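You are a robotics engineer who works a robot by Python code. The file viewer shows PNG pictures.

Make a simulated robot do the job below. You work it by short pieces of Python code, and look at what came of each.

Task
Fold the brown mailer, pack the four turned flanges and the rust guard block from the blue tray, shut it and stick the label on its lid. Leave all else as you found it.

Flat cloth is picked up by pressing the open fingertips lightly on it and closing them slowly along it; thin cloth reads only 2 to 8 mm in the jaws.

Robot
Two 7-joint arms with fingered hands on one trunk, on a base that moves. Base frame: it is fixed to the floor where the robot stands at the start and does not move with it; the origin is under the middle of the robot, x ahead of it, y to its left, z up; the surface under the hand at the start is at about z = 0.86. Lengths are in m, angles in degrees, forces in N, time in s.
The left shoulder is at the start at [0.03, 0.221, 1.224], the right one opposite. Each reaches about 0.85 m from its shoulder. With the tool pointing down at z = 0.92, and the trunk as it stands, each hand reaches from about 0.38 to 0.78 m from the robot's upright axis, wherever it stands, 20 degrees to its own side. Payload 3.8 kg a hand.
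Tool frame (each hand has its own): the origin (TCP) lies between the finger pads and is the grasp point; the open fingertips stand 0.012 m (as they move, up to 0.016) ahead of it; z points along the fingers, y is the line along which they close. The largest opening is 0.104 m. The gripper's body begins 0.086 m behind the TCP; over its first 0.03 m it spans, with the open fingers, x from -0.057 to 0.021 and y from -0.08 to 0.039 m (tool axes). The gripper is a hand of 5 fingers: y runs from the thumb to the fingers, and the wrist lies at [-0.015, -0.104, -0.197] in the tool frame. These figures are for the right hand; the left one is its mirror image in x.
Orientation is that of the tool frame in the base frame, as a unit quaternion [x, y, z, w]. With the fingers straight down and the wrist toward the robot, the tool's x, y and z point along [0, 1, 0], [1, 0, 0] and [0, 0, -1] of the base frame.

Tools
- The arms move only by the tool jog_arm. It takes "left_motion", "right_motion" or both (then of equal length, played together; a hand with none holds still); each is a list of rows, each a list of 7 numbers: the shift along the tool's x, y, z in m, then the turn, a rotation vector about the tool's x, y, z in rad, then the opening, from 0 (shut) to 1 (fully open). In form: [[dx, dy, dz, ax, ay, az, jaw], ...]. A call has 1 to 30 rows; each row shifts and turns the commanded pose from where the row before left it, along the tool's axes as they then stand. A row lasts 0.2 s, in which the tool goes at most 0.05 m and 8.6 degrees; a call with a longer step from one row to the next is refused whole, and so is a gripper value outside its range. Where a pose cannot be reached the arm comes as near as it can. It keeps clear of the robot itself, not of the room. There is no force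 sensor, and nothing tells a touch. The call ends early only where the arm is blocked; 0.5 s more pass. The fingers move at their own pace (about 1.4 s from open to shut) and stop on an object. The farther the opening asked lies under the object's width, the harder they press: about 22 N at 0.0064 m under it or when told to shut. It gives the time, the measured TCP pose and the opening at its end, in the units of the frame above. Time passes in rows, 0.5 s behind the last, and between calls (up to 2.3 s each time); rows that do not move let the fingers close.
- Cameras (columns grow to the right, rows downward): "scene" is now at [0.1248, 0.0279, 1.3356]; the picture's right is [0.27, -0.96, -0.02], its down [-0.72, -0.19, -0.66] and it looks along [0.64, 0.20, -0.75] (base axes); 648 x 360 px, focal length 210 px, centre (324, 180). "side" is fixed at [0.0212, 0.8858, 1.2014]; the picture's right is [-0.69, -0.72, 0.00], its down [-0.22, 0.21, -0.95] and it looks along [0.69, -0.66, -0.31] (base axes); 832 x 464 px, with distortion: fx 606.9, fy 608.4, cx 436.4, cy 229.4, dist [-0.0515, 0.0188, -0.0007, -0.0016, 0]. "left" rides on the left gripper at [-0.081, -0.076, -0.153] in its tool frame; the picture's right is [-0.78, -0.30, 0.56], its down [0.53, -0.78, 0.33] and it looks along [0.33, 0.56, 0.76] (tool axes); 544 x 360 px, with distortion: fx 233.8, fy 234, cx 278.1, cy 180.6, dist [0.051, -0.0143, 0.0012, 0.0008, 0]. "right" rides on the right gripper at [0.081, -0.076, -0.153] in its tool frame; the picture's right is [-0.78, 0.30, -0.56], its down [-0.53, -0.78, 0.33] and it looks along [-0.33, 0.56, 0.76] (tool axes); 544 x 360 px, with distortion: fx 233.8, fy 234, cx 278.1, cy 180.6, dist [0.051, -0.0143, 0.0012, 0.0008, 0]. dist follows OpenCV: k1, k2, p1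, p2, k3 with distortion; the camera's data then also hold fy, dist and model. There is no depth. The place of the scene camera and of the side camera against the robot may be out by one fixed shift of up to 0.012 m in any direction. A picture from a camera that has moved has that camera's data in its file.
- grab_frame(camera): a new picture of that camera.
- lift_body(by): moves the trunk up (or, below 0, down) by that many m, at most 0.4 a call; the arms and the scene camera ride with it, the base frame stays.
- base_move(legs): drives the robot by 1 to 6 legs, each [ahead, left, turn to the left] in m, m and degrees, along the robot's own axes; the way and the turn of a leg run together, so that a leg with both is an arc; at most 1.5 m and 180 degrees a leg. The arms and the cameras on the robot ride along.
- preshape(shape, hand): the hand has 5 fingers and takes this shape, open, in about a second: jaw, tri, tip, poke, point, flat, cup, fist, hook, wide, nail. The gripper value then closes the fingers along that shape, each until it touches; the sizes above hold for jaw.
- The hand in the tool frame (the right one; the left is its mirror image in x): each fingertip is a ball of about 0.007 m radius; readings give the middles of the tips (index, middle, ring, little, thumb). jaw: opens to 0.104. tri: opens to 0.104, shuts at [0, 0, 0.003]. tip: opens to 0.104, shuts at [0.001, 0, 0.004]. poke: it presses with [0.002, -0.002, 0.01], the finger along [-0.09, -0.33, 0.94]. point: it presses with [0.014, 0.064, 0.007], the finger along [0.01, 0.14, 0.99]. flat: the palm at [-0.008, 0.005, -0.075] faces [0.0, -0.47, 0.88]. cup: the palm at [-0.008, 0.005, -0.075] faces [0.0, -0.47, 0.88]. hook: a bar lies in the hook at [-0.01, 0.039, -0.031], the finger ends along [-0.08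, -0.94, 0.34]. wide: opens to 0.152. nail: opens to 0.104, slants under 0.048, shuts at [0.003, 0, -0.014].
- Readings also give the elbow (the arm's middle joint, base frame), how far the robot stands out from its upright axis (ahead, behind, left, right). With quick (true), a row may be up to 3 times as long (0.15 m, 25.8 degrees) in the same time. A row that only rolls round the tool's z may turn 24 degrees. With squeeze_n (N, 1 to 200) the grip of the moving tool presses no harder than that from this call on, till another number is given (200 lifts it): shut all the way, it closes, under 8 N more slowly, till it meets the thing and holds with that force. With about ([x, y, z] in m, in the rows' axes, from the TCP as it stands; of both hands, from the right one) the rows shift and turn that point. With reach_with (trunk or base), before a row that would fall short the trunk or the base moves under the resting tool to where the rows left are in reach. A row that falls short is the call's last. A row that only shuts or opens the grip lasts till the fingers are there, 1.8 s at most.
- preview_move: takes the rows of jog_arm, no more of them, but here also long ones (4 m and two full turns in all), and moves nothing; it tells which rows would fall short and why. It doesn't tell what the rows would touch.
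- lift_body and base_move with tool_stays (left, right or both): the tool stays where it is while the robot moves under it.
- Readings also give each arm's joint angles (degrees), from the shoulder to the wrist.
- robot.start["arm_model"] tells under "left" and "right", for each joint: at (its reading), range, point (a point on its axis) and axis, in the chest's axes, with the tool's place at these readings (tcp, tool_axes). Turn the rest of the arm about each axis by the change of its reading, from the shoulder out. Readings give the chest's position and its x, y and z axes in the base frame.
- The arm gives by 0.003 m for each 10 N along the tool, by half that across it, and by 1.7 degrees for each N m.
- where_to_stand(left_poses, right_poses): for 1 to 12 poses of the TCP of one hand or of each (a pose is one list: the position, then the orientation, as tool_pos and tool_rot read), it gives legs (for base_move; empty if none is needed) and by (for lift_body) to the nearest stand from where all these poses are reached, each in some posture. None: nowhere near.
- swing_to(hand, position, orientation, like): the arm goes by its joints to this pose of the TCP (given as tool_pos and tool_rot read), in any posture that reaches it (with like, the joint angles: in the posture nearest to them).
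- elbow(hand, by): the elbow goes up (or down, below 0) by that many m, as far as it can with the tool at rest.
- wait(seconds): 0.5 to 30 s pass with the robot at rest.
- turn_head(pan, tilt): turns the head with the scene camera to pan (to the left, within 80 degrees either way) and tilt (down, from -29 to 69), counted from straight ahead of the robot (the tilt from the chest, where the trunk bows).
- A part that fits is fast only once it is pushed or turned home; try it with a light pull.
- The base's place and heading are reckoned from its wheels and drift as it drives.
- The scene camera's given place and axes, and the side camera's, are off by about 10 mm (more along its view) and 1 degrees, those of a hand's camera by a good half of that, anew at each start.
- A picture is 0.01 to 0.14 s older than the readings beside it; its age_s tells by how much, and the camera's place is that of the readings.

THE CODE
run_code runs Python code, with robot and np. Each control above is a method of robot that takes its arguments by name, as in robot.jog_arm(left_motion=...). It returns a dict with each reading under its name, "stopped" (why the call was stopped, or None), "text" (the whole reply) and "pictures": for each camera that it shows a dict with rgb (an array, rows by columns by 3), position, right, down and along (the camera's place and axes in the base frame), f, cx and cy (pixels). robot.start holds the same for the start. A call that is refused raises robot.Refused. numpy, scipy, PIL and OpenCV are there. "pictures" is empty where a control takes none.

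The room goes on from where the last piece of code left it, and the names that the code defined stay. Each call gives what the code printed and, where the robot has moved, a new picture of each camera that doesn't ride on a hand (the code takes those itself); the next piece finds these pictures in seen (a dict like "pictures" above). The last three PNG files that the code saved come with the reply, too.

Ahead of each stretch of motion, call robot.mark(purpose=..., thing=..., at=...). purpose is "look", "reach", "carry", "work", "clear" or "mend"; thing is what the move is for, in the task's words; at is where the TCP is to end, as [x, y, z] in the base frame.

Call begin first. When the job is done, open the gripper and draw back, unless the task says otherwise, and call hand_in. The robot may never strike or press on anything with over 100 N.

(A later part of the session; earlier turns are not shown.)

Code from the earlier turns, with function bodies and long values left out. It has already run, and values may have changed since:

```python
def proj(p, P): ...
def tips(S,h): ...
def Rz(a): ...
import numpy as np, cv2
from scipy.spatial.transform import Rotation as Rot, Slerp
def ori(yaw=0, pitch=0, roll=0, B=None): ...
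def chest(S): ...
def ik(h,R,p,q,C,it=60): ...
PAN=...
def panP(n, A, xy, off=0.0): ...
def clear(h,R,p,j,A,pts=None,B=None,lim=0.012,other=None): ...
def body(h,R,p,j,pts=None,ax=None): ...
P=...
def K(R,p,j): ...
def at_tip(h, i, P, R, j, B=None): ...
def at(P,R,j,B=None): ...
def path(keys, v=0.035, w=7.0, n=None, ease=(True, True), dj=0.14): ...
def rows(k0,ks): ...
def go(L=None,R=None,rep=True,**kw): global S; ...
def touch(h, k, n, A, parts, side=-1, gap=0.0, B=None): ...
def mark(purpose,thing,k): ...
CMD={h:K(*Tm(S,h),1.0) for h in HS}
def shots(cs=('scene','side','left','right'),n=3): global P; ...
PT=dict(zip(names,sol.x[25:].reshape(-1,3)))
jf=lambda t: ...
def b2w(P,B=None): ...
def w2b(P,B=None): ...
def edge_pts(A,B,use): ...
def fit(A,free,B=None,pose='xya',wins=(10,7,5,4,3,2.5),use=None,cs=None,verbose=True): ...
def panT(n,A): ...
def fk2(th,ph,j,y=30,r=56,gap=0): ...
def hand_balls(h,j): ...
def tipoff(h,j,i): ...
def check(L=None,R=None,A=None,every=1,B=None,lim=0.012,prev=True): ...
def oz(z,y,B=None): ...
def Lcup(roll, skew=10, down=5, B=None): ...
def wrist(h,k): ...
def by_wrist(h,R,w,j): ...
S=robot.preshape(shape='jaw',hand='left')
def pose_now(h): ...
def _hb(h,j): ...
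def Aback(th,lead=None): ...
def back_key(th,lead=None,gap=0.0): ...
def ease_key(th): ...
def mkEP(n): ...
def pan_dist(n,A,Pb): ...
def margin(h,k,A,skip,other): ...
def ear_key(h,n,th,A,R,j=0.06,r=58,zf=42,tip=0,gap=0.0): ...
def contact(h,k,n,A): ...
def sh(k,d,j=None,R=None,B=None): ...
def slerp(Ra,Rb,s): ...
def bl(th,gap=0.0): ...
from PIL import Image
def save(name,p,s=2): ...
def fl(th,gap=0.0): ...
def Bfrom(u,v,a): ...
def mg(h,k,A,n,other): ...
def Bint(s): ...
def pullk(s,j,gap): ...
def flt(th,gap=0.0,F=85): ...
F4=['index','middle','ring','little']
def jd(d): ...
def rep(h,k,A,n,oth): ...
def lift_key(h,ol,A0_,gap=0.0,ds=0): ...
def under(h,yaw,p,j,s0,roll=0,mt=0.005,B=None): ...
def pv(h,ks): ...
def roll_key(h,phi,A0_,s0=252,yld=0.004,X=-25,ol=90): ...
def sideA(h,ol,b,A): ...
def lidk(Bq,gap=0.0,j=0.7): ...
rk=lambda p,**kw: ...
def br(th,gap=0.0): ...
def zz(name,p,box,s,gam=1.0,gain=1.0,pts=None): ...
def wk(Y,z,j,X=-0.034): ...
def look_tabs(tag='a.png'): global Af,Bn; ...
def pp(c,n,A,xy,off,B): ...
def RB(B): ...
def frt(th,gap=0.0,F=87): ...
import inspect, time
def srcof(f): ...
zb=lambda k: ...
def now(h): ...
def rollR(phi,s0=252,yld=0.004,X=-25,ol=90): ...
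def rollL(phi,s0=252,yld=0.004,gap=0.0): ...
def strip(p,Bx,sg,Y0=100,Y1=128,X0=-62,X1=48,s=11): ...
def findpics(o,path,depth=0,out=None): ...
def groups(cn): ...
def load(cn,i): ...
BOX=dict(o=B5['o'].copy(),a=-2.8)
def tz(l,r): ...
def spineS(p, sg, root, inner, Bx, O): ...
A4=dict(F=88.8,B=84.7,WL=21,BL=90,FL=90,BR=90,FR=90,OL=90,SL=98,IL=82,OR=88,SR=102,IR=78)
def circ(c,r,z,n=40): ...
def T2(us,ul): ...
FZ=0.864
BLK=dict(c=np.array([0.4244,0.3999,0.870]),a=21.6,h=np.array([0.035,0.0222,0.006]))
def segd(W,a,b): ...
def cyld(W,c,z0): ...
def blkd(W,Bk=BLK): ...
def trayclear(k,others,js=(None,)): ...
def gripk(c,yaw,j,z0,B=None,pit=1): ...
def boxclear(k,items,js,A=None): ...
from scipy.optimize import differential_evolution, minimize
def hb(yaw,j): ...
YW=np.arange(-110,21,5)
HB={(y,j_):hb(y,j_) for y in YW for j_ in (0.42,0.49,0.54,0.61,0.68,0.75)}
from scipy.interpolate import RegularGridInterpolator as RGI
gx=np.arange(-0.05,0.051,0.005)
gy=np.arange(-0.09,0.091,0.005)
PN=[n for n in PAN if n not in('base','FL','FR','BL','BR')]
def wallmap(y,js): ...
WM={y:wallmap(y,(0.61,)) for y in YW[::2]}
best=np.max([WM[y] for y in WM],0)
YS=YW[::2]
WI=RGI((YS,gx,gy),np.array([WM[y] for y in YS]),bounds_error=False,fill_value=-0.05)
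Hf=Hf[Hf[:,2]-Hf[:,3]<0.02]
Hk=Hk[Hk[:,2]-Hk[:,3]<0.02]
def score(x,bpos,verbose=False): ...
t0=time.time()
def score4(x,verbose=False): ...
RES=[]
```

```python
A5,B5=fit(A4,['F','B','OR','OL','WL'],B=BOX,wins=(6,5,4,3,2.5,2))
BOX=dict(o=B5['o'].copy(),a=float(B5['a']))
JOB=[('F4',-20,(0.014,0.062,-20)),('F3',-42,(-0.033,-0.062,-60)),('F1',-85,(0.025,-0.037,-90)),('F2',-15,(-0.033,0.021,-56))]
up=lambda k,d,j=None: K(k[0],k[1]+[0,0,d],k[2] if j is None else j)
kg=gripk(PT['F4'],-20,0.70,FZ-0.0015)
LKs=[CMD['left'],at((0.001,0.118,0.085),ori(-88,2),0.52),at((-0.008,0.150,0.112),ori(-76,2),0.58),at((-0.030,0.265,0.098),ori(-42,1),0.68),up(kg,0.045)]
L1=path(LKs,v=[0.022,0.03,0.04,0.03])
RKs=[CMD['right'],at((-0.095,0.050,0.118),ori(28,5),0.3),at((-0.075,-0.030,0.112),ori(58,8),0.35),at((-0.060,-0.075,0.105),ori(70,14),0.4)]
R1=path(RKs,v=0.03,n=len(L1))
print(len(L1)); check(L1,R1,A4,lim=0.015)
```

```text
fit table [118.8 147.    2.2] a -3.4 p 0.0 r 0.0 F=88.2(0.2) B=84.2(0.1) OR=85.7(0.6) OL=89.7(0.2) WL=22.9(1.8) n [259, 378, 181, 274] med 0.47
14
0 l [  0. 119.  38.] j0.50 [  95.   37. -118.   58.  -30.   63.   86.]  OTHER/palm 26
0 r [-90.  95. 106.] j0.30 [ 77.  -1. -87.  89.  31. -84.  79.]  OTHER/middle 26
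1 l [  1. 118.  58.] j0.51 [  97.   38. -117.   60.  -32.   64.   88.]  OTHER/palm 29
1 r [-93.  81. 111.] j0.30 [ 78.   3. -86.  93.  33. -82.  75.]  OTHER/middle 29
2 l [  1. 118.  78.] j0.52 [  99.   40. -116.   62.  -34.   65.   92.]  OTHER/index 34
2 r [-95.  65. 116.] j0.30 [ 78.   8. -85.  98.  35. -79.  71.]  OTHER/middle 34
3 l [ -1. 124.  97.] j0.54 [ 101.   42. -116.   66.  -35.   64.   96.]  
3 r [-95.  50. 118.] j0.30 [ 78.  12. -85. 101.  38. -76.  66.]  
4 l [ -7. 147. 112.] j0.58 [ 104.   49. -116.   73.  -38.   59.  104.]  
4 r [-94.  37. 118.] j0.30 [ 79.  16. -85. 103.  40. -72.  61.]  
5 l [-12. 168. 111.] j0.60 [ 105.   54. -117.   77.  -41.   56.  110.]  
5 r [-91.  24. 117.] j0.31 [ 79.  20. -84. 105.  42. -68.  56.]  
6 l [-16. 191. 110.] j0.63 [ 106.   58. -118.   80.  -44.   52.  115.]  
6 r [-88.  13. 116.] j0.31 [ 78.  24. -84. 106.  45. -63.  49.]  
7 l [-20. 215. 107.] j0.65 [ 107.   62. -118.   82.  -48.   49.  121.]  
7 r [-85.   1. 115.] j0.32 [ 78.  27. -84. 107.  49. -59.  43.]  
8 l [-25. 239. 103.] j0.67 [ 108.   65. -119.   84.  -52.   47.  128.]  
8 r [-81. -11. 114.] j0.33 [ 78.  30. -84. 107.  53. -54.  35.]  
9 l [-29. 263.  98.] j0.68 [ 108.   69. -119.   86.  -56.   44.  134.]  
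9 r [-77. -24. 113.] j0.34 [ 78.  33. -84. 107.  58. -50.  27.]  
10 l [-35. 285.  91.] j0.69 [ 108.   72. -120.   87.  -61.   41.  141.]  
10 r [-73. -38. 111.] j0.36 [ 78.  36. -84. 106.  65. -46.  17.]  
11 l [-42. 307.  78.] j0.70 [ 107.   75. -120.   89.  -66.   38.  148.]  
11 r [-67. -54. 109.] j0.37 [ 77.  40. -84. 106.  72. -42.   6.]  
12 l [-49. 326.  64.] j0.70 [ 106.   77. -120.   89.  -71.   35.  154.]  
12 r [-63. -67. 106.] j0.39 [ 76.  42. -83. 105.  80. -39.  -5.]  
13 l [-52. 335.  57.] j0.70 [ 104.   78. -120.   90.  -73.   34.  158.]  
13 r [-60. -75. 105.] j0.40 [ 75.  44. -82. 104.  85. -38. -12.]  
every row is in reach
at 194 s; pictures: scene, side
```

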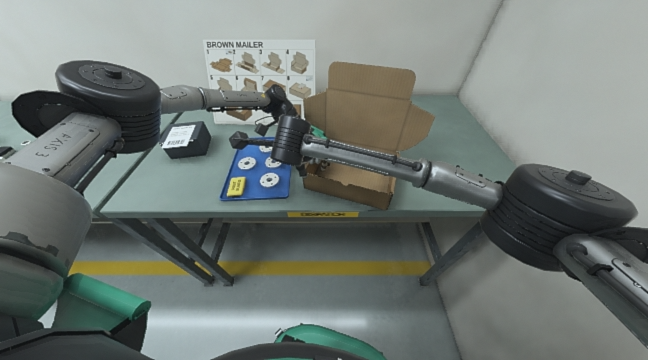

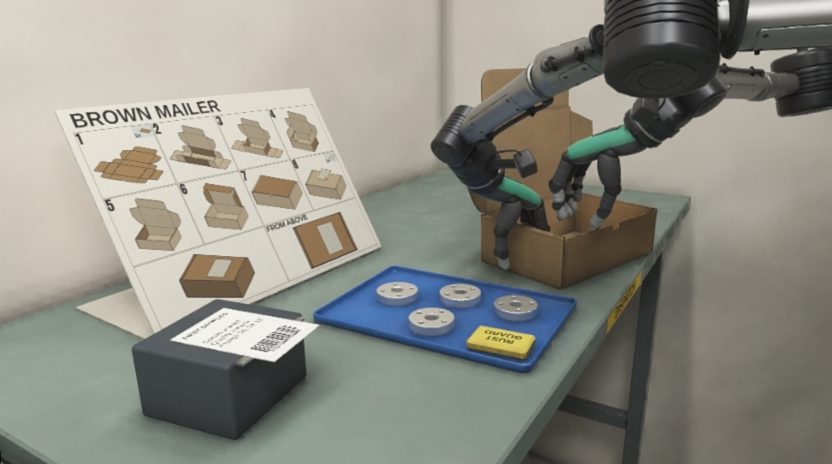

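```python
def placek(d,z0=0.863,j=0.3): return gripk(b2w((d[0],d[1],0)),d[2],j,z0-0.0025)
seq=LKs[1:4]
for n,y,d in JOB:
    g=gripk(PT[n],y,0.7,FZ); p_=placek(d); seq+=[up(g,0.04),g,up(g,0.09),up(p_,0.1),p_,up(p_,0.1)]
print(len(seq))
print(robot.preview_move(left_motion=rows(CMD['left'],seq).tolist())['text'][:700])
```

```text
27
left hand would fall short: row 8, 9, 14, 15, 16, 17, 18, 19, 26, 27 (row 8: the arm would meet the other arm; short by 0.098 m and 0.0 degrees; another posture of the arm reaches the last pose; with reach_with the robot looks for a place from which the rows are in reach)
left fingertips at the last pose, as now bent (base frame): [[0.53, 0.069, 0.972], [0.544, 0.077, 0.972], [0.559, 0.086, 0.976], [0.573, 0.091, 0.988], [0.501, 0.129, 0.971]]
at 194 s; pictures: scene, side
```

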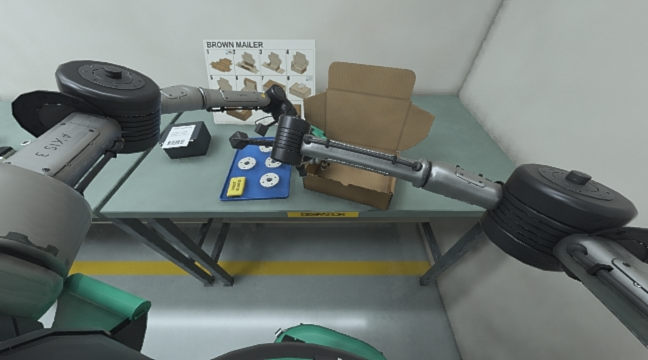

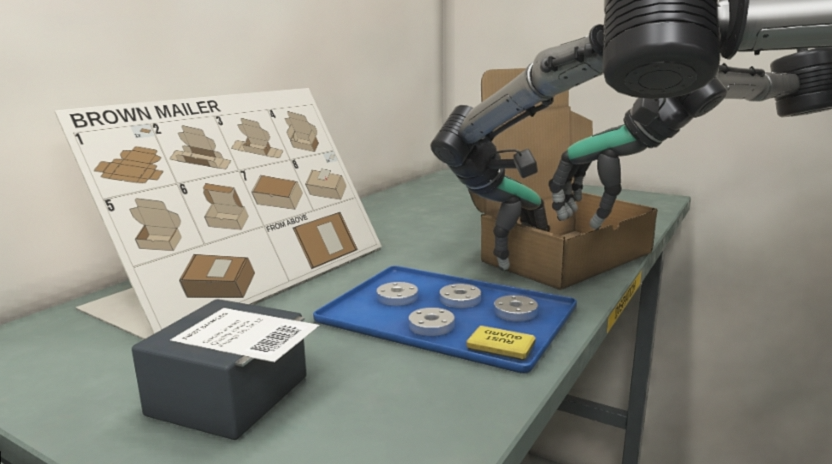

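```python
def shake(h,psi,dn=0,tw=0,B=None):
    # hand held as for a handshake: fingers point inward by psi from the box's X, dn degrees down, tw = roll about the fingers
    sg=1 if h=='right' else -1; a=np.radians(psi); d=np.radians(dn)
    z=np.array([np.cos(a)*np.cos(d),sg*np.sin(a)*np.cos(d),-np.sin(d)]); y=np.array([np.sin(a),-sg*np.cos(a),0]); x=np.cross(y,z)
    return Rz((B or BOX)['a'])@np.c_[x,y,z]@Rot.from_euler('z',sg*tw,degrees=True).as_matrix()
def wingk(h,th,A,s=75,w=53,psi=70,dn=15,tw=0,j=0.6,gap=0.0,R=None):
    n='WR' if h=='right' else 'WL'; sg=-1 if h=='right' else 1; A=dict(A); A[n]=th
    k=at_tip(h,1,panP(n,A,(154.5+s,sg*(111.5+w)),-0.0082),shake(h,psi,dn,tw) if R is None else R,j)
    return touch(h,k,n,A,F4,gap=gap),A
q=np.array([50,24,-48,80,78,-75,-51.])
for psi,dn in [(70,15),(75,25),(80,15),(65,25)]:
    for th in (0,45,95):
        k,A=wingk('right',th,A4,psi=psi,dn=dn); qq,e,er,pts=ik('right',k[0],k[1],q,chest(S),80)
        print(psi,dn,th,(w2b(k[1])*1000).round(0),qq.round(0),round(e*1000),contact('right',k,'WR',A),clear('right',*k,A,pts,None,0.015))
kwait=wingk('right',0,A4,psi=75,dn=20,gap=0.012)[0]
RW_=[RKs[-1],at((-0.03,-0.19,0.14),slerp(RKs[-1][0],kwait[0],0.5) if True else None,0.5),sh(kwait,(-0.01,-0.045,0)),kwait]
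Rs=RKs[1:]+RW_[1:]; Rs+= [kwait]*(len(seq)-len(Rs))
print(robot.preview_move(left_motion=rows(CMD['left'],seq).tolist(),right_motion=rows(CMD['right'],Rs).tolist())['text'][:700])
```

```text
70 15 0 [  75. -152.  158.] [ 22.  19. -17. 100.  40. -34.  66.] 0 ('index', array([ 252., -184.])) WR/index 0
70 15 45 [  28. -144.  163.] [ 13.  17. -14. 111.  34. -37.  68.] 0 ('index_tip', array([ 246., -162.])) WR/index_tip -0
70 15 95 [   4. -106.  165.] [ 10.  10. -16. 115.  25. -40.  70.] 0 ('index_tip', array([ 246., -165.])) WR/index_tip -0
75 25 0 [  74. -153.  158.] [ 29.  26. -22.  99.  44. -42.  65.] 0 ('index', array([ 255., -180.])) WR/index 0
75 25 45 [  28. -147.  162.] [ 21.  26. -19. 110.  38. -45.  69.] 0 ('index_tip', array([ 245., -160.])) WR/index_tip 0
75 25 95 [   3. -110.  165.] [ 18.  19. -20. 115.  29. -49.  72.] 0 ('index_tip', array([ 245., -165.])) WR/index_tip -0
80 15 0 [  70. -159.  159.] [ 29.  32. -25.  94.  69. -29.  51.] 0 ('index', array([ 252., -185.])) WR/index 1
80 15 45 [  26. -151.  163.] [ 20.  32. -21. 105.  60. -31.  59.] 0 ('index_tip', array([ 246., -163.])) WR/index_tip -0
80 15 95 [   2. -113.  165.] [ 17.  25. -20. 110.  47. -35.  64.] 0 ('index_tip', array([ 246., -166.])) WR/index_tip -0
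65 25 0 [  80. -147.  158.] [ 24.  14. -16. 102.  22. -47.  73.] 0 ('index', array([ 255., -179.])) WR/index 1
65 25 45 [  30. -140.  163.] [ 16.  13. -16. 114.  17. -51.  75.] 0 ('index_tip', array([ 245., -159.])) WR/index_tip 0
65 25 95 [   5. -104.  165.] [ 13.   8. -19. 118.   9. -53.  77.] 0 ('index_tip', array([ 245., -164.])) WR/index_tip 0
left hand would fall short: row 16, 17, 18, 19 (row 16: the arm is stretched; short by 0.062 m and 4.0 degrees; another posture of the arm reaches the last pose; with reach_with the robot looks for a place from which the rows are in reach)
left fingertips at the last pose, as now bent (base frame): [[0.53, 0.069, 0.972], [0.544, 0.077, 0.972], [0.559, 0.086, 0.976], [0.573, 0.091, 0.988], [0.501, 0.129, 0.971]]
right fingertips at the last pose, as now bent (base frame): [[0.652, -0.082, 1.026], [0.651, -0.088, 1.01], [0.649, -0.097, 0.995], [0.644, -0.112, 0.986], [0.607, -0.07, 1.021]]
at 194 s; pictures: scene, side
```

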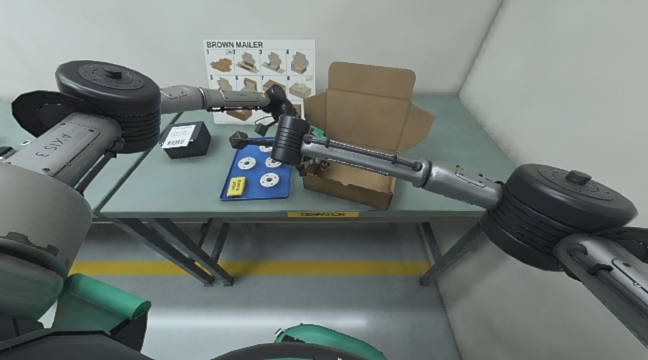

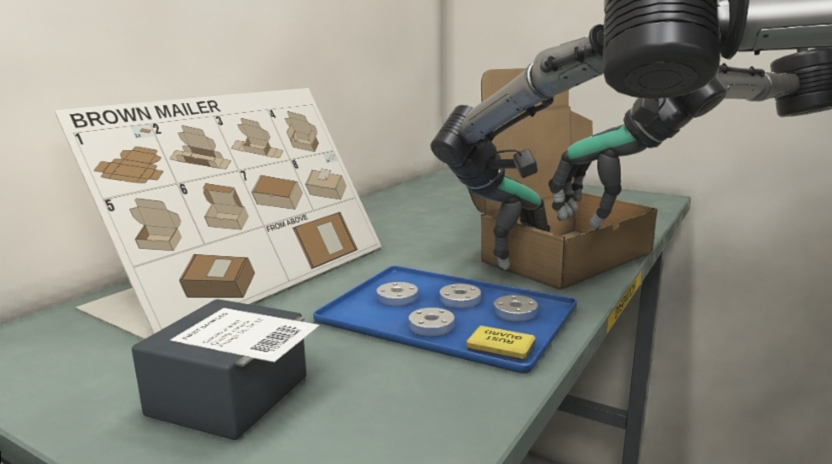

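```python
mark('reach','first turned flange in the blue tray',kg)
go(L1,R1)
shots(n=4)
A5,B5=fit(A4,['F','B','OR','OL','WL'],B=BOX,wins=(6,5,4,3,2.5,2))
pts=np.concatenate([circ(PT[n],0.028,0.876,30) for n in ('F1','F2','F3','F4')])
zz('a.png',P['left'],(0,0,544,360),2,pts=[(v,(255,0,0)) for v in proj(P['left'],pts)]+[(v,(0,255,0)) for v in proj(P['left'],tips(S,'left'))])
zz('b.png',P['right'],(150,0,450,260),4,gam=0.7,gain=1.4)
Image.fromarray(strip(P['right'],B5,1,100,128,-70,70,8)).save('c.png')
```

```text
left box [-52.6 333.4  59.8] off cmd (box axes, mm) [-0.1 -2.   2.8] 0.3 deg w 0.0745 [114.7, 77.4, -130.5, 90.7, -71.2, 33.2, 158.1] elbow [-0.18  0.67  0.37]
right box [-59.2 -75.7 106.3] off cmd (box axes, mm) [ 0.8 -0.7  1.3] 0.5 deg w 0.0406 [75.7, 43.9, -81.5, 104.2, 85.0, -38.8, -11.6] elbow [-0.3  -0.24  0.29]
t 198.6 stopped None chest [-0.0096, -0.0015, 1.22] [0.0024, -0.0018, -0.0]
fit table [119.5 146.7   2.2] a -3.5 p 0.0 r 0.0 F=88.7(0.2) B=84.0(0.1) OR=86.7(0.2) OL=91.0(0.2) WL=22.5(0.7) n [514, 529, 63, 441] med 0.50
at 199 s; pictures: scene, side, a.png, b.png, c.png
```

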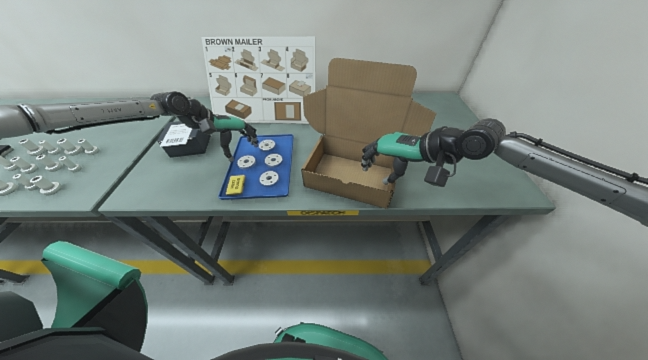

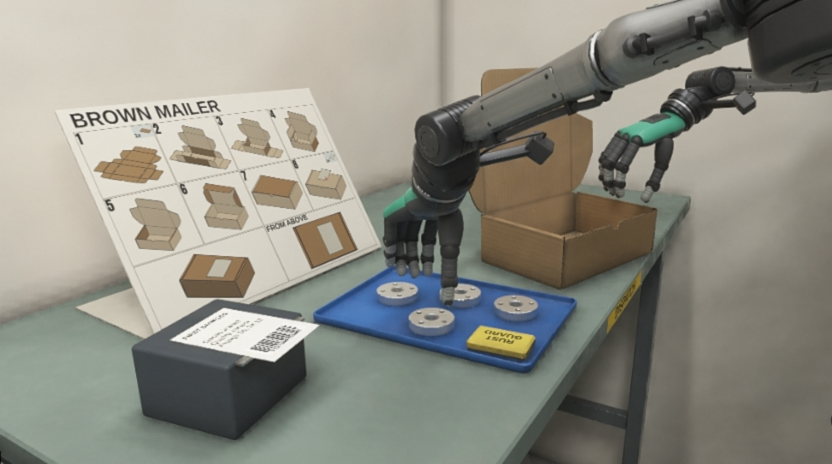

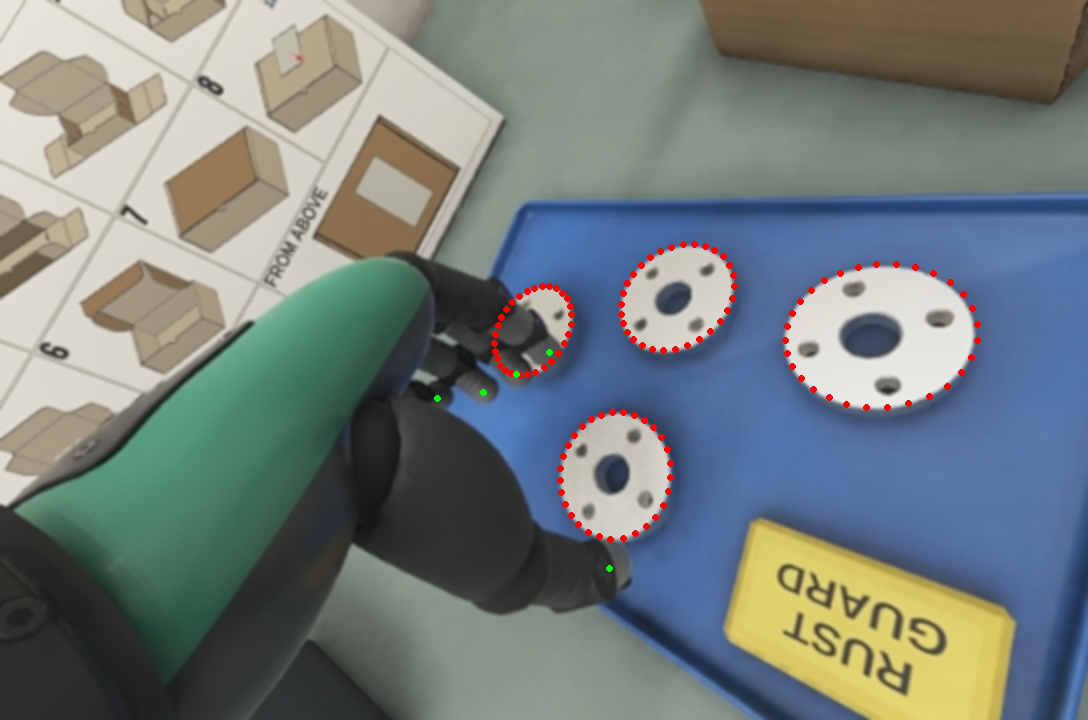

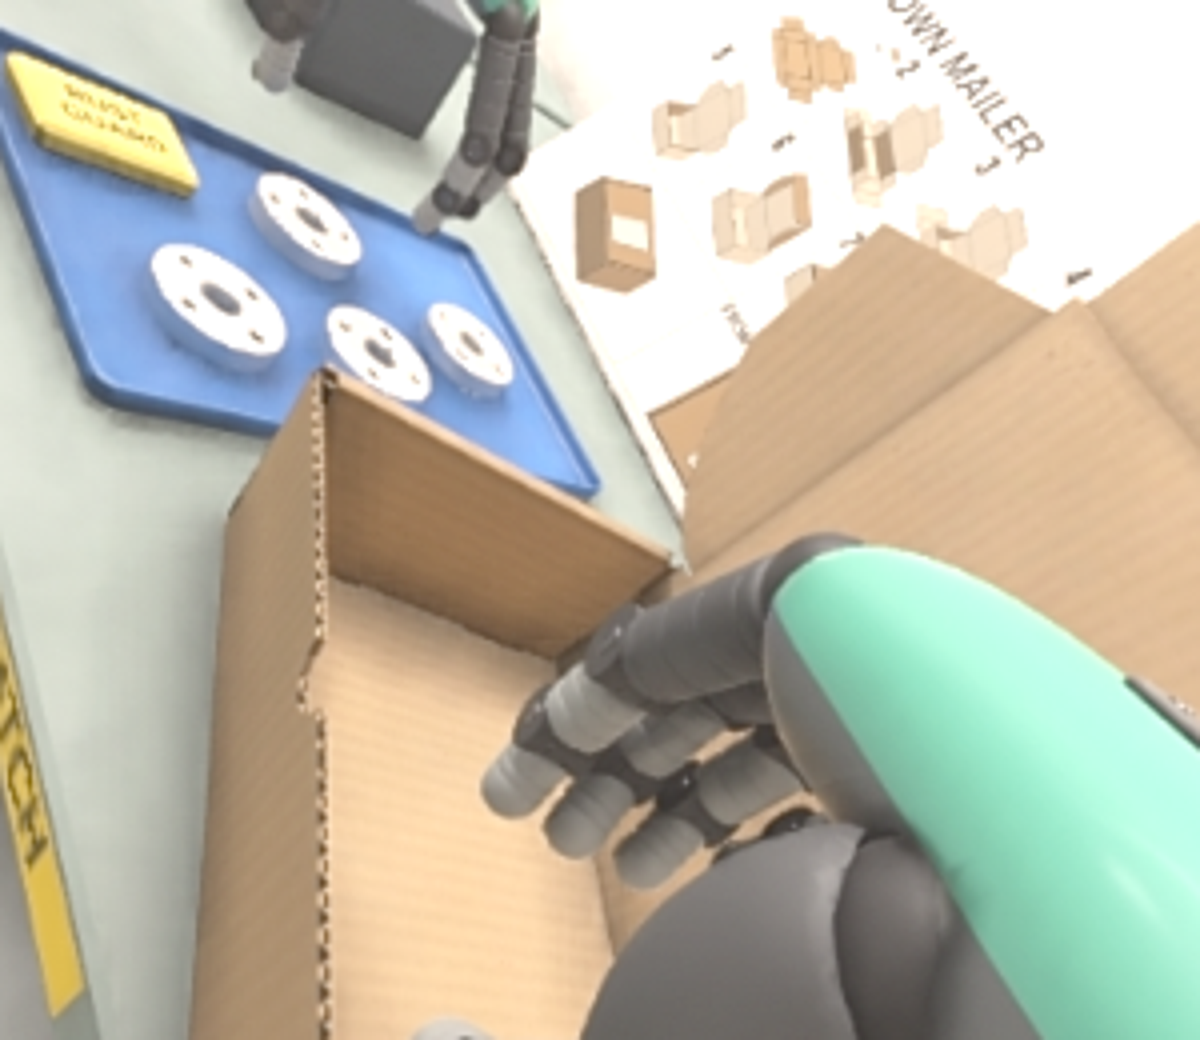

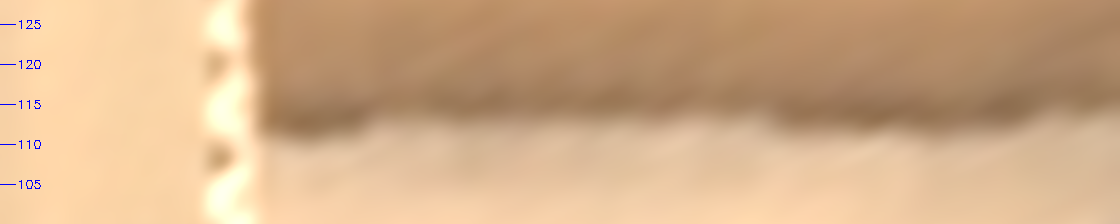

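```python
BOX=dict(o=B5['o'].copy(),a=float(B5['a'])); A4.update(B=84.3,OR=86.7,WL=22.5)
kwait=wingk('right',0,A4,psi=76,dn=20,gap=0.014)[0]
r0=CMD['right']
RW_=[r0,at((-0.035,-0.175,0.135),slerp(r0[0],kwait[0],0.45),0.5),sh(kwait,(-0.022,-0.050,-0.003),R=slerp(r0[0],kwait[0],0.92)),sh(kwait,(-0.002,-0.022,0)),kwait]
R1=path(RW_,v=[0.035,0.035,0.02,0.012],w=8)
def pick_rows(g): 
    return path([CMD['left'],up(g,0.012),g],v=[0.016,0.006])+[K(g[0],g[1],0.45),K(g[0],g[1],0.4),K(g[0],g[1],0.4)]
def carry_keys(g,p_,j=0.4):
    a=w2b(g[1]); b=w2b(p_[1]); t=np.clip((a[1]-0.175)/(a[1]-b[1]),0.3,0.7)
    m=a+(b-a)*t; m[2]=0.108; m[0]=min(m[0],-0.012); m2=b+np.array([0,0.012,0]); m2[2]=0.100; m2[0]=min(m2[0],b[0]-0.004)
    return [K(g[0],g[1],j),up(g,0.035,j),at(m,slerp(g[0],p_[0],0.6),j),at(m2,p_[0],j),up(p_,0.045,j),up(p_,0.011,j),K(p_[0],p_[1],j)]
kg=gripk(PT['F4'],-20,0.70,FZ-0.002)
Lp=pick_rows(kg); pA=placek(JOB[0][2],j=0.4)
ck=carry_keys(kg,pA); Lc=path(ck,v=[0.018,0.038,0.038,0.028,0.018,0.006])
print(len(R1),len(Lp),len(Lc))
Lall=Lp+[K(k[0],k[1],0.54) for k in Lc]
check(Lall,R1,A4,lim=0.014)
```

```text
17 9 17
0 l [-54. 335.  49.] j0.70 [ 111.   77. -128.   89.  -70.   32.  156.]  
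0 r [-60. -85. 108.] j0.41 [ 74.  46. -81. 105.  86. -37. -10.]  
1 l [-54. 335.  35.] j0.70 [ 107.   77. -126.   88.  -70.   31.  155.]  tray/thumb_tip 11
1 r [ -58. -104.  113.] j0.42 [ 72.  50. -79. 106.  89. -35.  -9.]  
2 l [-54. 335.  24.] j0.70 [ 104.   76. -124.   87.  -69.   29.  154.]  tray/thumb_tip -1
2 r [ -54. -124.  118.] j0.44 [ 70.  54. -77. 107.  94. -32.  -8.]  
3 l [-54. 335.  17.] j0.70 [ 101.   76. -122.   87.  -69.   29.  154.]  table/thumb_tip 8, tray/thumb_tip -8
3 r [ -49. -142.  124.] j0.46 [ 68.  58. -75. 108.  98. -29.  -7.]  
4 l [-54. 335.  12.] j0.70 [  99.   76. -121.   86.  -69.   28.  153.]  table/thumb_tip 4, tray/thumb_tip -12
4 r [ -44. -158.  129.] j0.47 [ 65.  61. -73. 108. 102. -26.  -5.]  
5 l [-54. 335.  11.] j0.70 [  98.   76. -119.   86.  -70.   29.  154.]  table/thumb_tip 3, tray/thumb_tip -13
5 r [ -38. -170.  133.] j0.49 [ 63.  63. -72. 108. 106. -23.  -3.]  
6 l [-54. 335.  11.] j0.45 [  97.   76. -118.   86.  -70.   29.  154.]  table/thumb_tip 3, tray/thumb_tip -13
6 r [ -31. -179.  137.] j0.51 [ 62.  64. -71. 108. 108. -20.   0.]  
7 l [-54. 335.  11.] j0.40 [  96.   76. -117.   86.  -70.   29.  154.]  table/thumb_tip 3, tray/thumb_tip -13
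7 r [ -18. -187.  141.] j0.53 [ 60.  65. -71. 107. 110. -17.   5.]  
8 l [-54. 335.  11.] j0.40 [  95.   76. -116.   86.  -71.   29.  154.]  table/thumb_tip 3, tray/thumb_tip -13
8 r [  -0. -194.  144.] j0.55 [ 60.  64. -71. 105. 111. -14.  11.]  
9 l [-54. 335.  20.] j0.54 [  95.   77. -114.   87.  -72.   31.  155.]  table/thumb_tip 11, tray/thumb_tip -5
9 r [  20. -200.  147.] j0.57 [ 62.  63. -73. 102. 110. -11.  19.]  
10 l [-54. 335.  35.] j0.54 [  96.   78. -113.   88.  -74.   33.  157.]  tray/thumb_tip 10
10 r [  40. -203.  150.] j0.59 [ 66.  62. -78. 100. 107.  -7.  30.]  
11 l [-54. 335.  50.] j0.54 [  97.   79. -111.   89.  -75.   35.  158.]  
11 r [  58. -205.  152.] j0.60 [ 77.  61. -92.  97. 103.  -1.  45.]  
12 l [-49. 318.  67.] j0.54 [  99.   79. -110.   92.  -79.   37.  164.]  
12 r [  73. -202.  155.] j0.60 [  92.   57. -111.   96.  114.    7.   47.]  
13 l [-41. 284.  83.] j0.54 [ 110.   76. -121.   96.  -82.   36.  172.]  
13 r [  85. -183.  156.] j0.60 [  99.   52. -120.   95.  129.   13.   42.]  
14 l [-31. 242.  97.] j0.54 [ 131.   64. -147.   97.  -70.   28.  172.] ERR 5 2 
14 r [  88. -169.  157.] j0.60 [ 100.   49. -122.   94.  133.   15.   41.]  
15 l [-21. 200. 106.] j0.54 [ 130.   57. -147.   96.  -63.   27.  172.] ERR 10 5 
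15 r [  89. -160.  157.] j0.60 [ 101.   47. -123.   94.  135.   16.   39.]  
16 l [-12. 162. 108.] j0.54 [ 129.   51. -147.   94.  -58.   24.  172.] ERR 14 6 
16 r [  89. -155.  157.] j0.60 [ 101.   46. -123.   94.  137.   16.   38.]  
17 l [ -2. 120. 106.] j0.54 [ 127.   43. -147.   92.  -52.   22.  172.] ERR 17 8 
17 r [  89. -155.  157.] j0.60 [ 101.   46. -123.   94.  137.   16.   38.]  
18 l [  6.  84. 103.] j0.54 [ 126.   37. -147.   90.  -47.   20.  172.] ERR 19 9 
18 r [  89. -155.  157.] j0.60 [ 100.   46. -122.   94.  137.   16.   38.]  
19 l [11. 68. 94.] j0.54 [ 124.   34. -147.   88.  -45.   19.  172.] ERR 19 10 
19 r [  89. -155.  157.] j0.60 [ 100.   47. -122.   94.  137.   16.   38.]  
20 l [13. 61. 64.] j0.54 [ 120.   32. -147.   86.  -45.   15.  172.] ERR 19 10 
20 r [  89. -155.  157.] j0.60 [ 100.   47. -122.   94.  137.   16.   37.]  
21 l [13. 60. 42.] j0.54 [ 117.   31. -147.   85.  -45.   13.  172.] ERR 18 9 B/ring 13, lid/ring 13
21 r [  89. -155.  157.] j0.60 [ 100.   47. -122.   94.  137.   16.   37.]  
22 l [13. 60. 25.] j0.54 [ 114.   30. -147.   84.  -45.   11.  172.] ERR 18 9 base/thumb_tip 14, B/ring 11
22 r [  89. -155.  157.] j0.60 [ 100.   47. -122.   94.  138.   16.   37.]  
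23 l [13. 60. 16.] j0.54 [ 113.   30. -147.   83.  -45.   10.  172.] ERR 18 9 table/thumb_tip 7, base/thumb_tip 5, B/ring 10
23 r [  89. -155.  157.] j0.60 [ 100.   47. -121.   94.  138.   16.   37.]  
24 l [13. 60. 11.] j0.54 [ 112.   30. -147.   83.  -46.   10.  172.] ERR 18 9 table/thumb_tip 2, base/thumb_tip -0, B/ring 10
24 r [  89. -155.  157.] j0.60 [ 100.   47. -121.   94.  138.   16.   37.]  
25 l [13. 60. 10.] j0.54 [ 112.   30. -147.   83.  -46.   10.  172.] ERR 18 9 table/thumb_tip 1, base/thumb_tip -1, B/ring 10
25 r [  89. -155.  157.] j0.60 [ 100.   47. -121.   94.  138.   16.   36.]  
every row is in reach
at 199 s; pictures: scene, side
```

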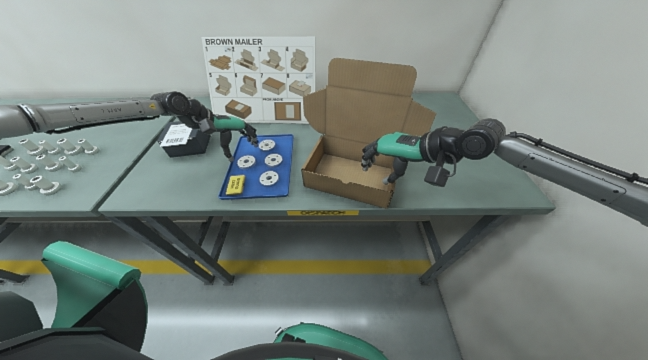

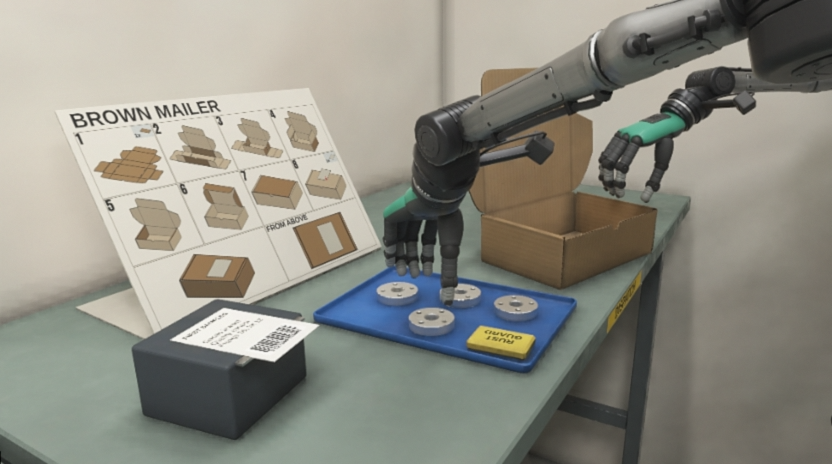

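```python
R1=path(RW_,v=[0.04,0.04,0.025,0.014],w=8.3,ease=(False,True))
Lp=path([CMD['left'],up(kg,0.012),kg],v=[0.012,0.005])
n0=len(R1)-4
if len(Lp)<n0: Lp=path([CMD['left'],up(kg,0.012),kg],v=[0.012,0.005],n=n0)
Lp+=[K(kg[0],kg[1],j_) for j_ in (0.55,0.42,0.4,0.4)]
print(len(Lp),len(R1))
mark('reach','first turned flange in the blue tray',kg)
go(Lp,R1)
print(S['left_fingertips'],(tips(S,'left')[:,2]-FZ).round(4))
shots()
zz('a.png',P['left'],(150,80,420,330),4)
zz('b.png',P['side'],(370,240,500,350),8)
zz('c.png',P['right'],(0,0,544,360),2)
```

```text
16 16
left box [-54.1 332.6  13.7] off cmd (box axes, mm) [-0.4 -2.8  2.2] 0.2 deg w 0.0466 [104.6, 75.1, -126.7, 87.4, -68.0, 27.5, 153.9] elbow [-0.17  0.66  0.35]
right box [  89.7 -157.3  158.5] off cmd (box axes, mm) [ 0.9 -2.2  1.8] 0.2 deg w 0.0625 [101.2, 47.1, -122.6, 94.3, 136.1, 15.8, 38.6] elbow [-0.31 -0.25  0.37]
t 202.3 stopped None chest [-0.0077, 0.0004, 1.2181] [0.0024, -0.0018, -0.0]
[[-0.0055, 0.0313, 0.0037], [0.012, 0.0318, 0.0044], [0.0284, 0.0288, 0.0002], [0.0413, 0.0306, -0.012], [-0.0011, -0.0309, 0.0028]] [0.0095 0.0088 0.0129 0.0251 0.0094]
at 202 s; pictures: scene, side, a.png, b.png, c.png
```

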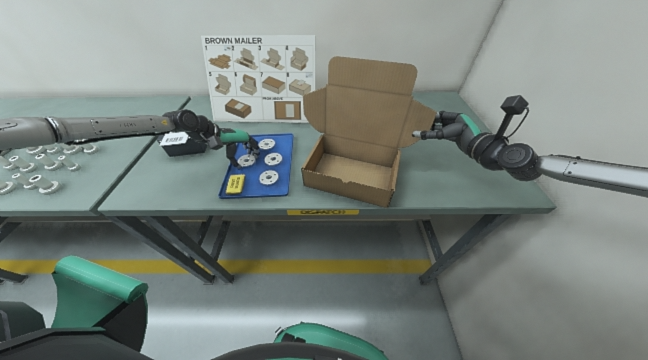

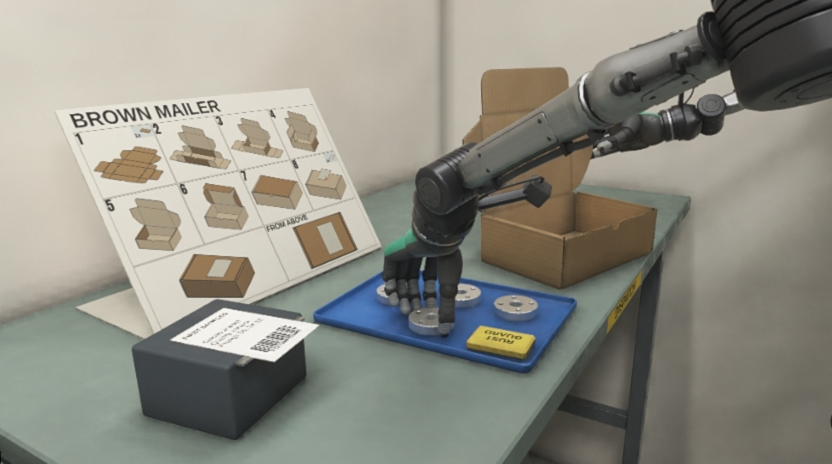

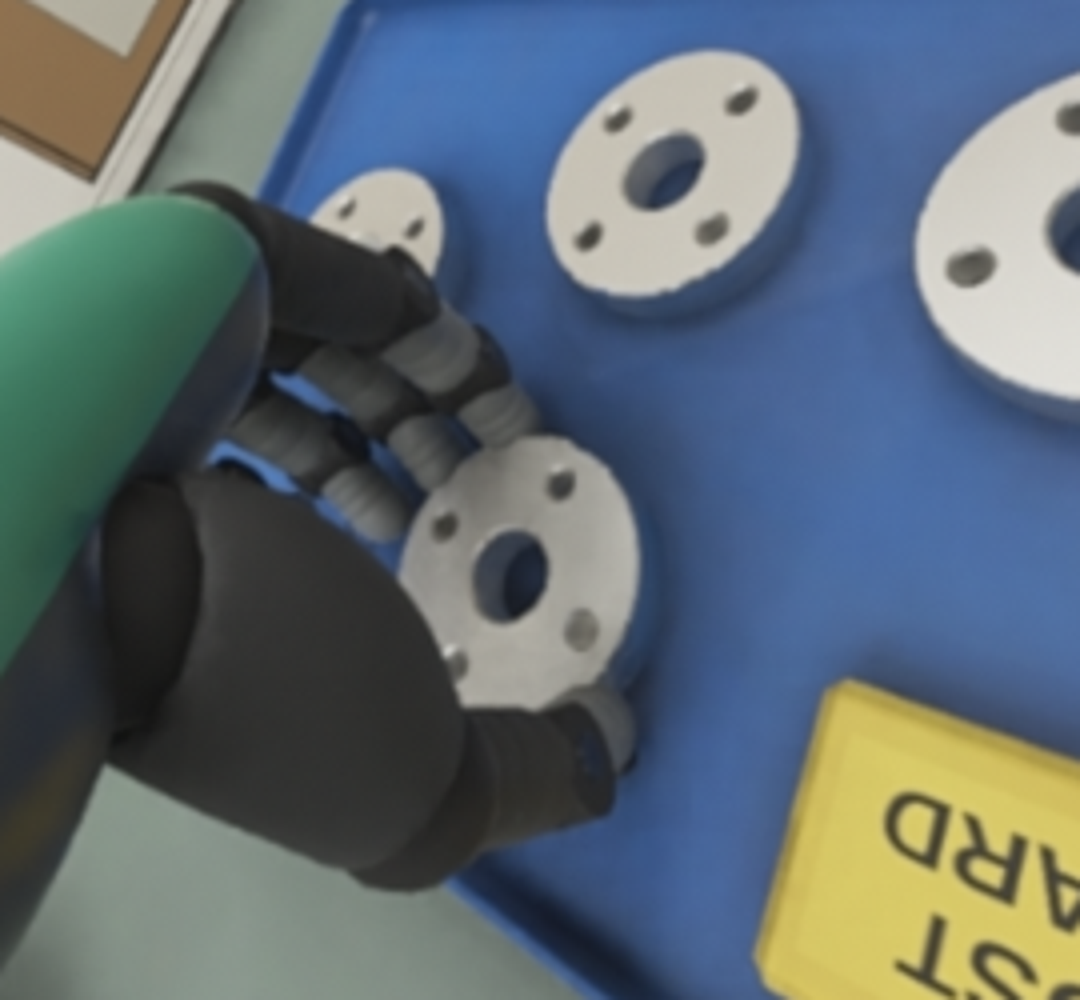

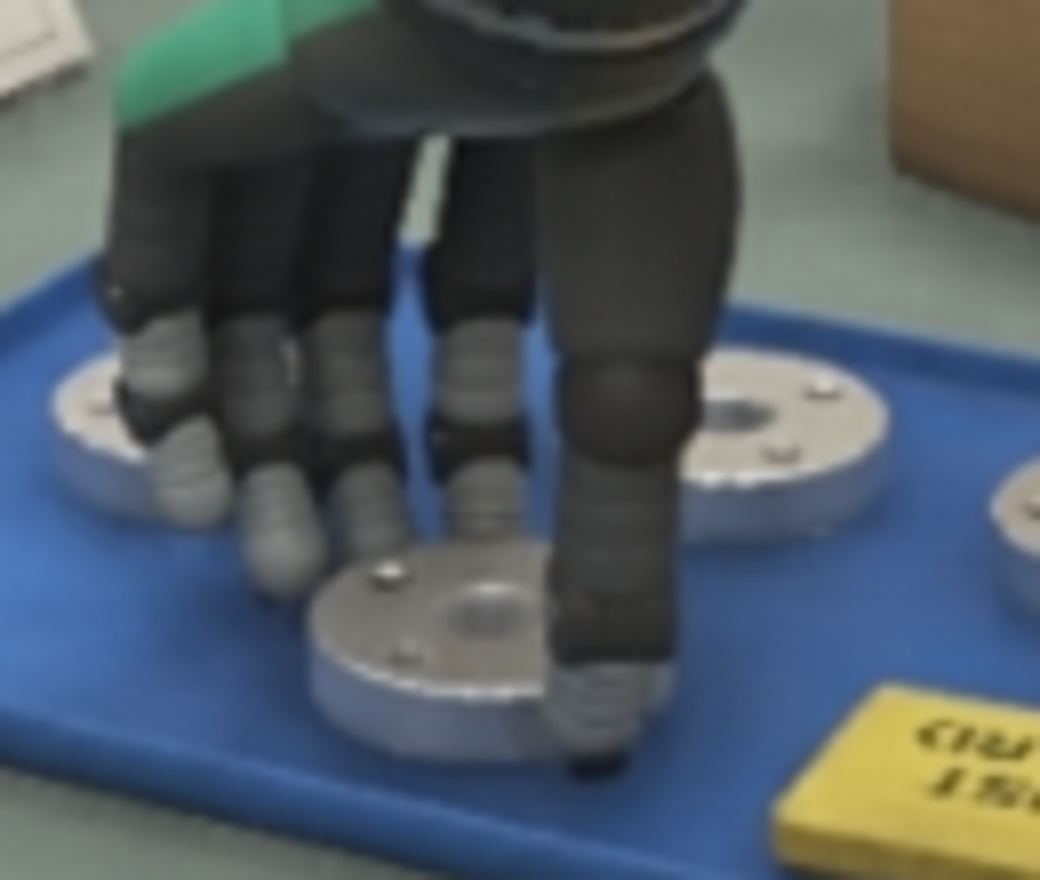

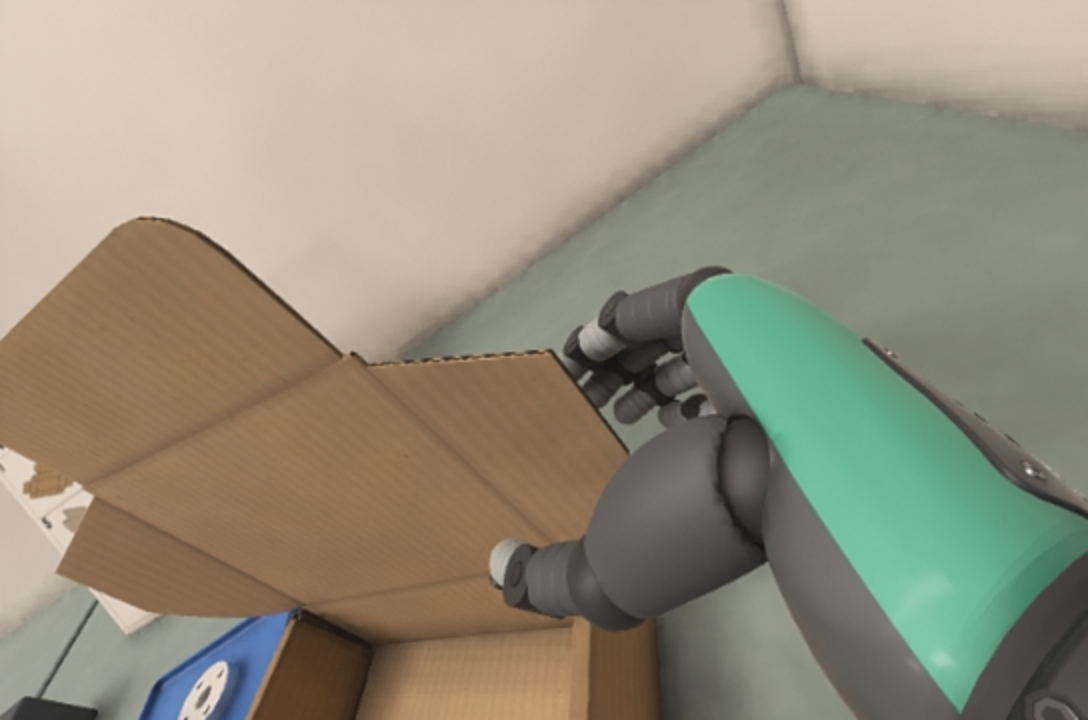

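```python
BIAS=np.array([0.0003,0.002,0])
pA=sh(placek(JOB[0][2],j=0.4),BIAS)
ck=carry_keys(CMD['left'],pA); Lc=path(ck,v=[0.018,0.036,0.036,0.026,0.018,0.006])
mark('carry','first turned flange into the brown mailer',pA)
go(Lc,None)
print(S['left_fingertips'],(w2b(tips(S,'left'))*1000).round(1))
shots()
zz('a.png',P['left'],(100,40,460,360),3)
zz('b.png',P['scene'],(200,80,460,230),5)
```

```text
left box [11.9 60.4 12.3] off cmd (box axes, mm) [-1.7 -1.7  2.3] 0.2 deg w 0.0457 [27.7, 10.7, -13.3, 93.3, -158.1, 75.9, 172.0] elbow [-0.19  0.43  0.1 ]
right box [  89.7 -157.   158.6] off cmd (box axes, mm) [ 1.  -1.9  1.9] 0.2 deg w 0.0625 [100.6, 47.0, -122.3, 94.0, 135.7, 15.8, 38.8] elbow [-0.31 -0.25  0.37]
t 208.5 stopped None chest [-0.0093, 0.0005, 1.2213] [0.0024, -0.0018, -0.0]
[[-0.0059, 0.0298, 0.0042], [0.0116, 0.031, 0.0045], [0.0288, 0.0244, -0.0008], [0.0418, 0.0263, -0.0111], [0.0004, -0.0326, 0.0033]] [[ 38.   44.7   8.7]
 [ 45.1  60.7   8.4]
 [ 44.6  79.2  13.5]
 [ 50.7  90.8  23.8]
 [-18.6  71.9   8.4]]
at 208 s; pictures: scene, side, a.png, b.png
```

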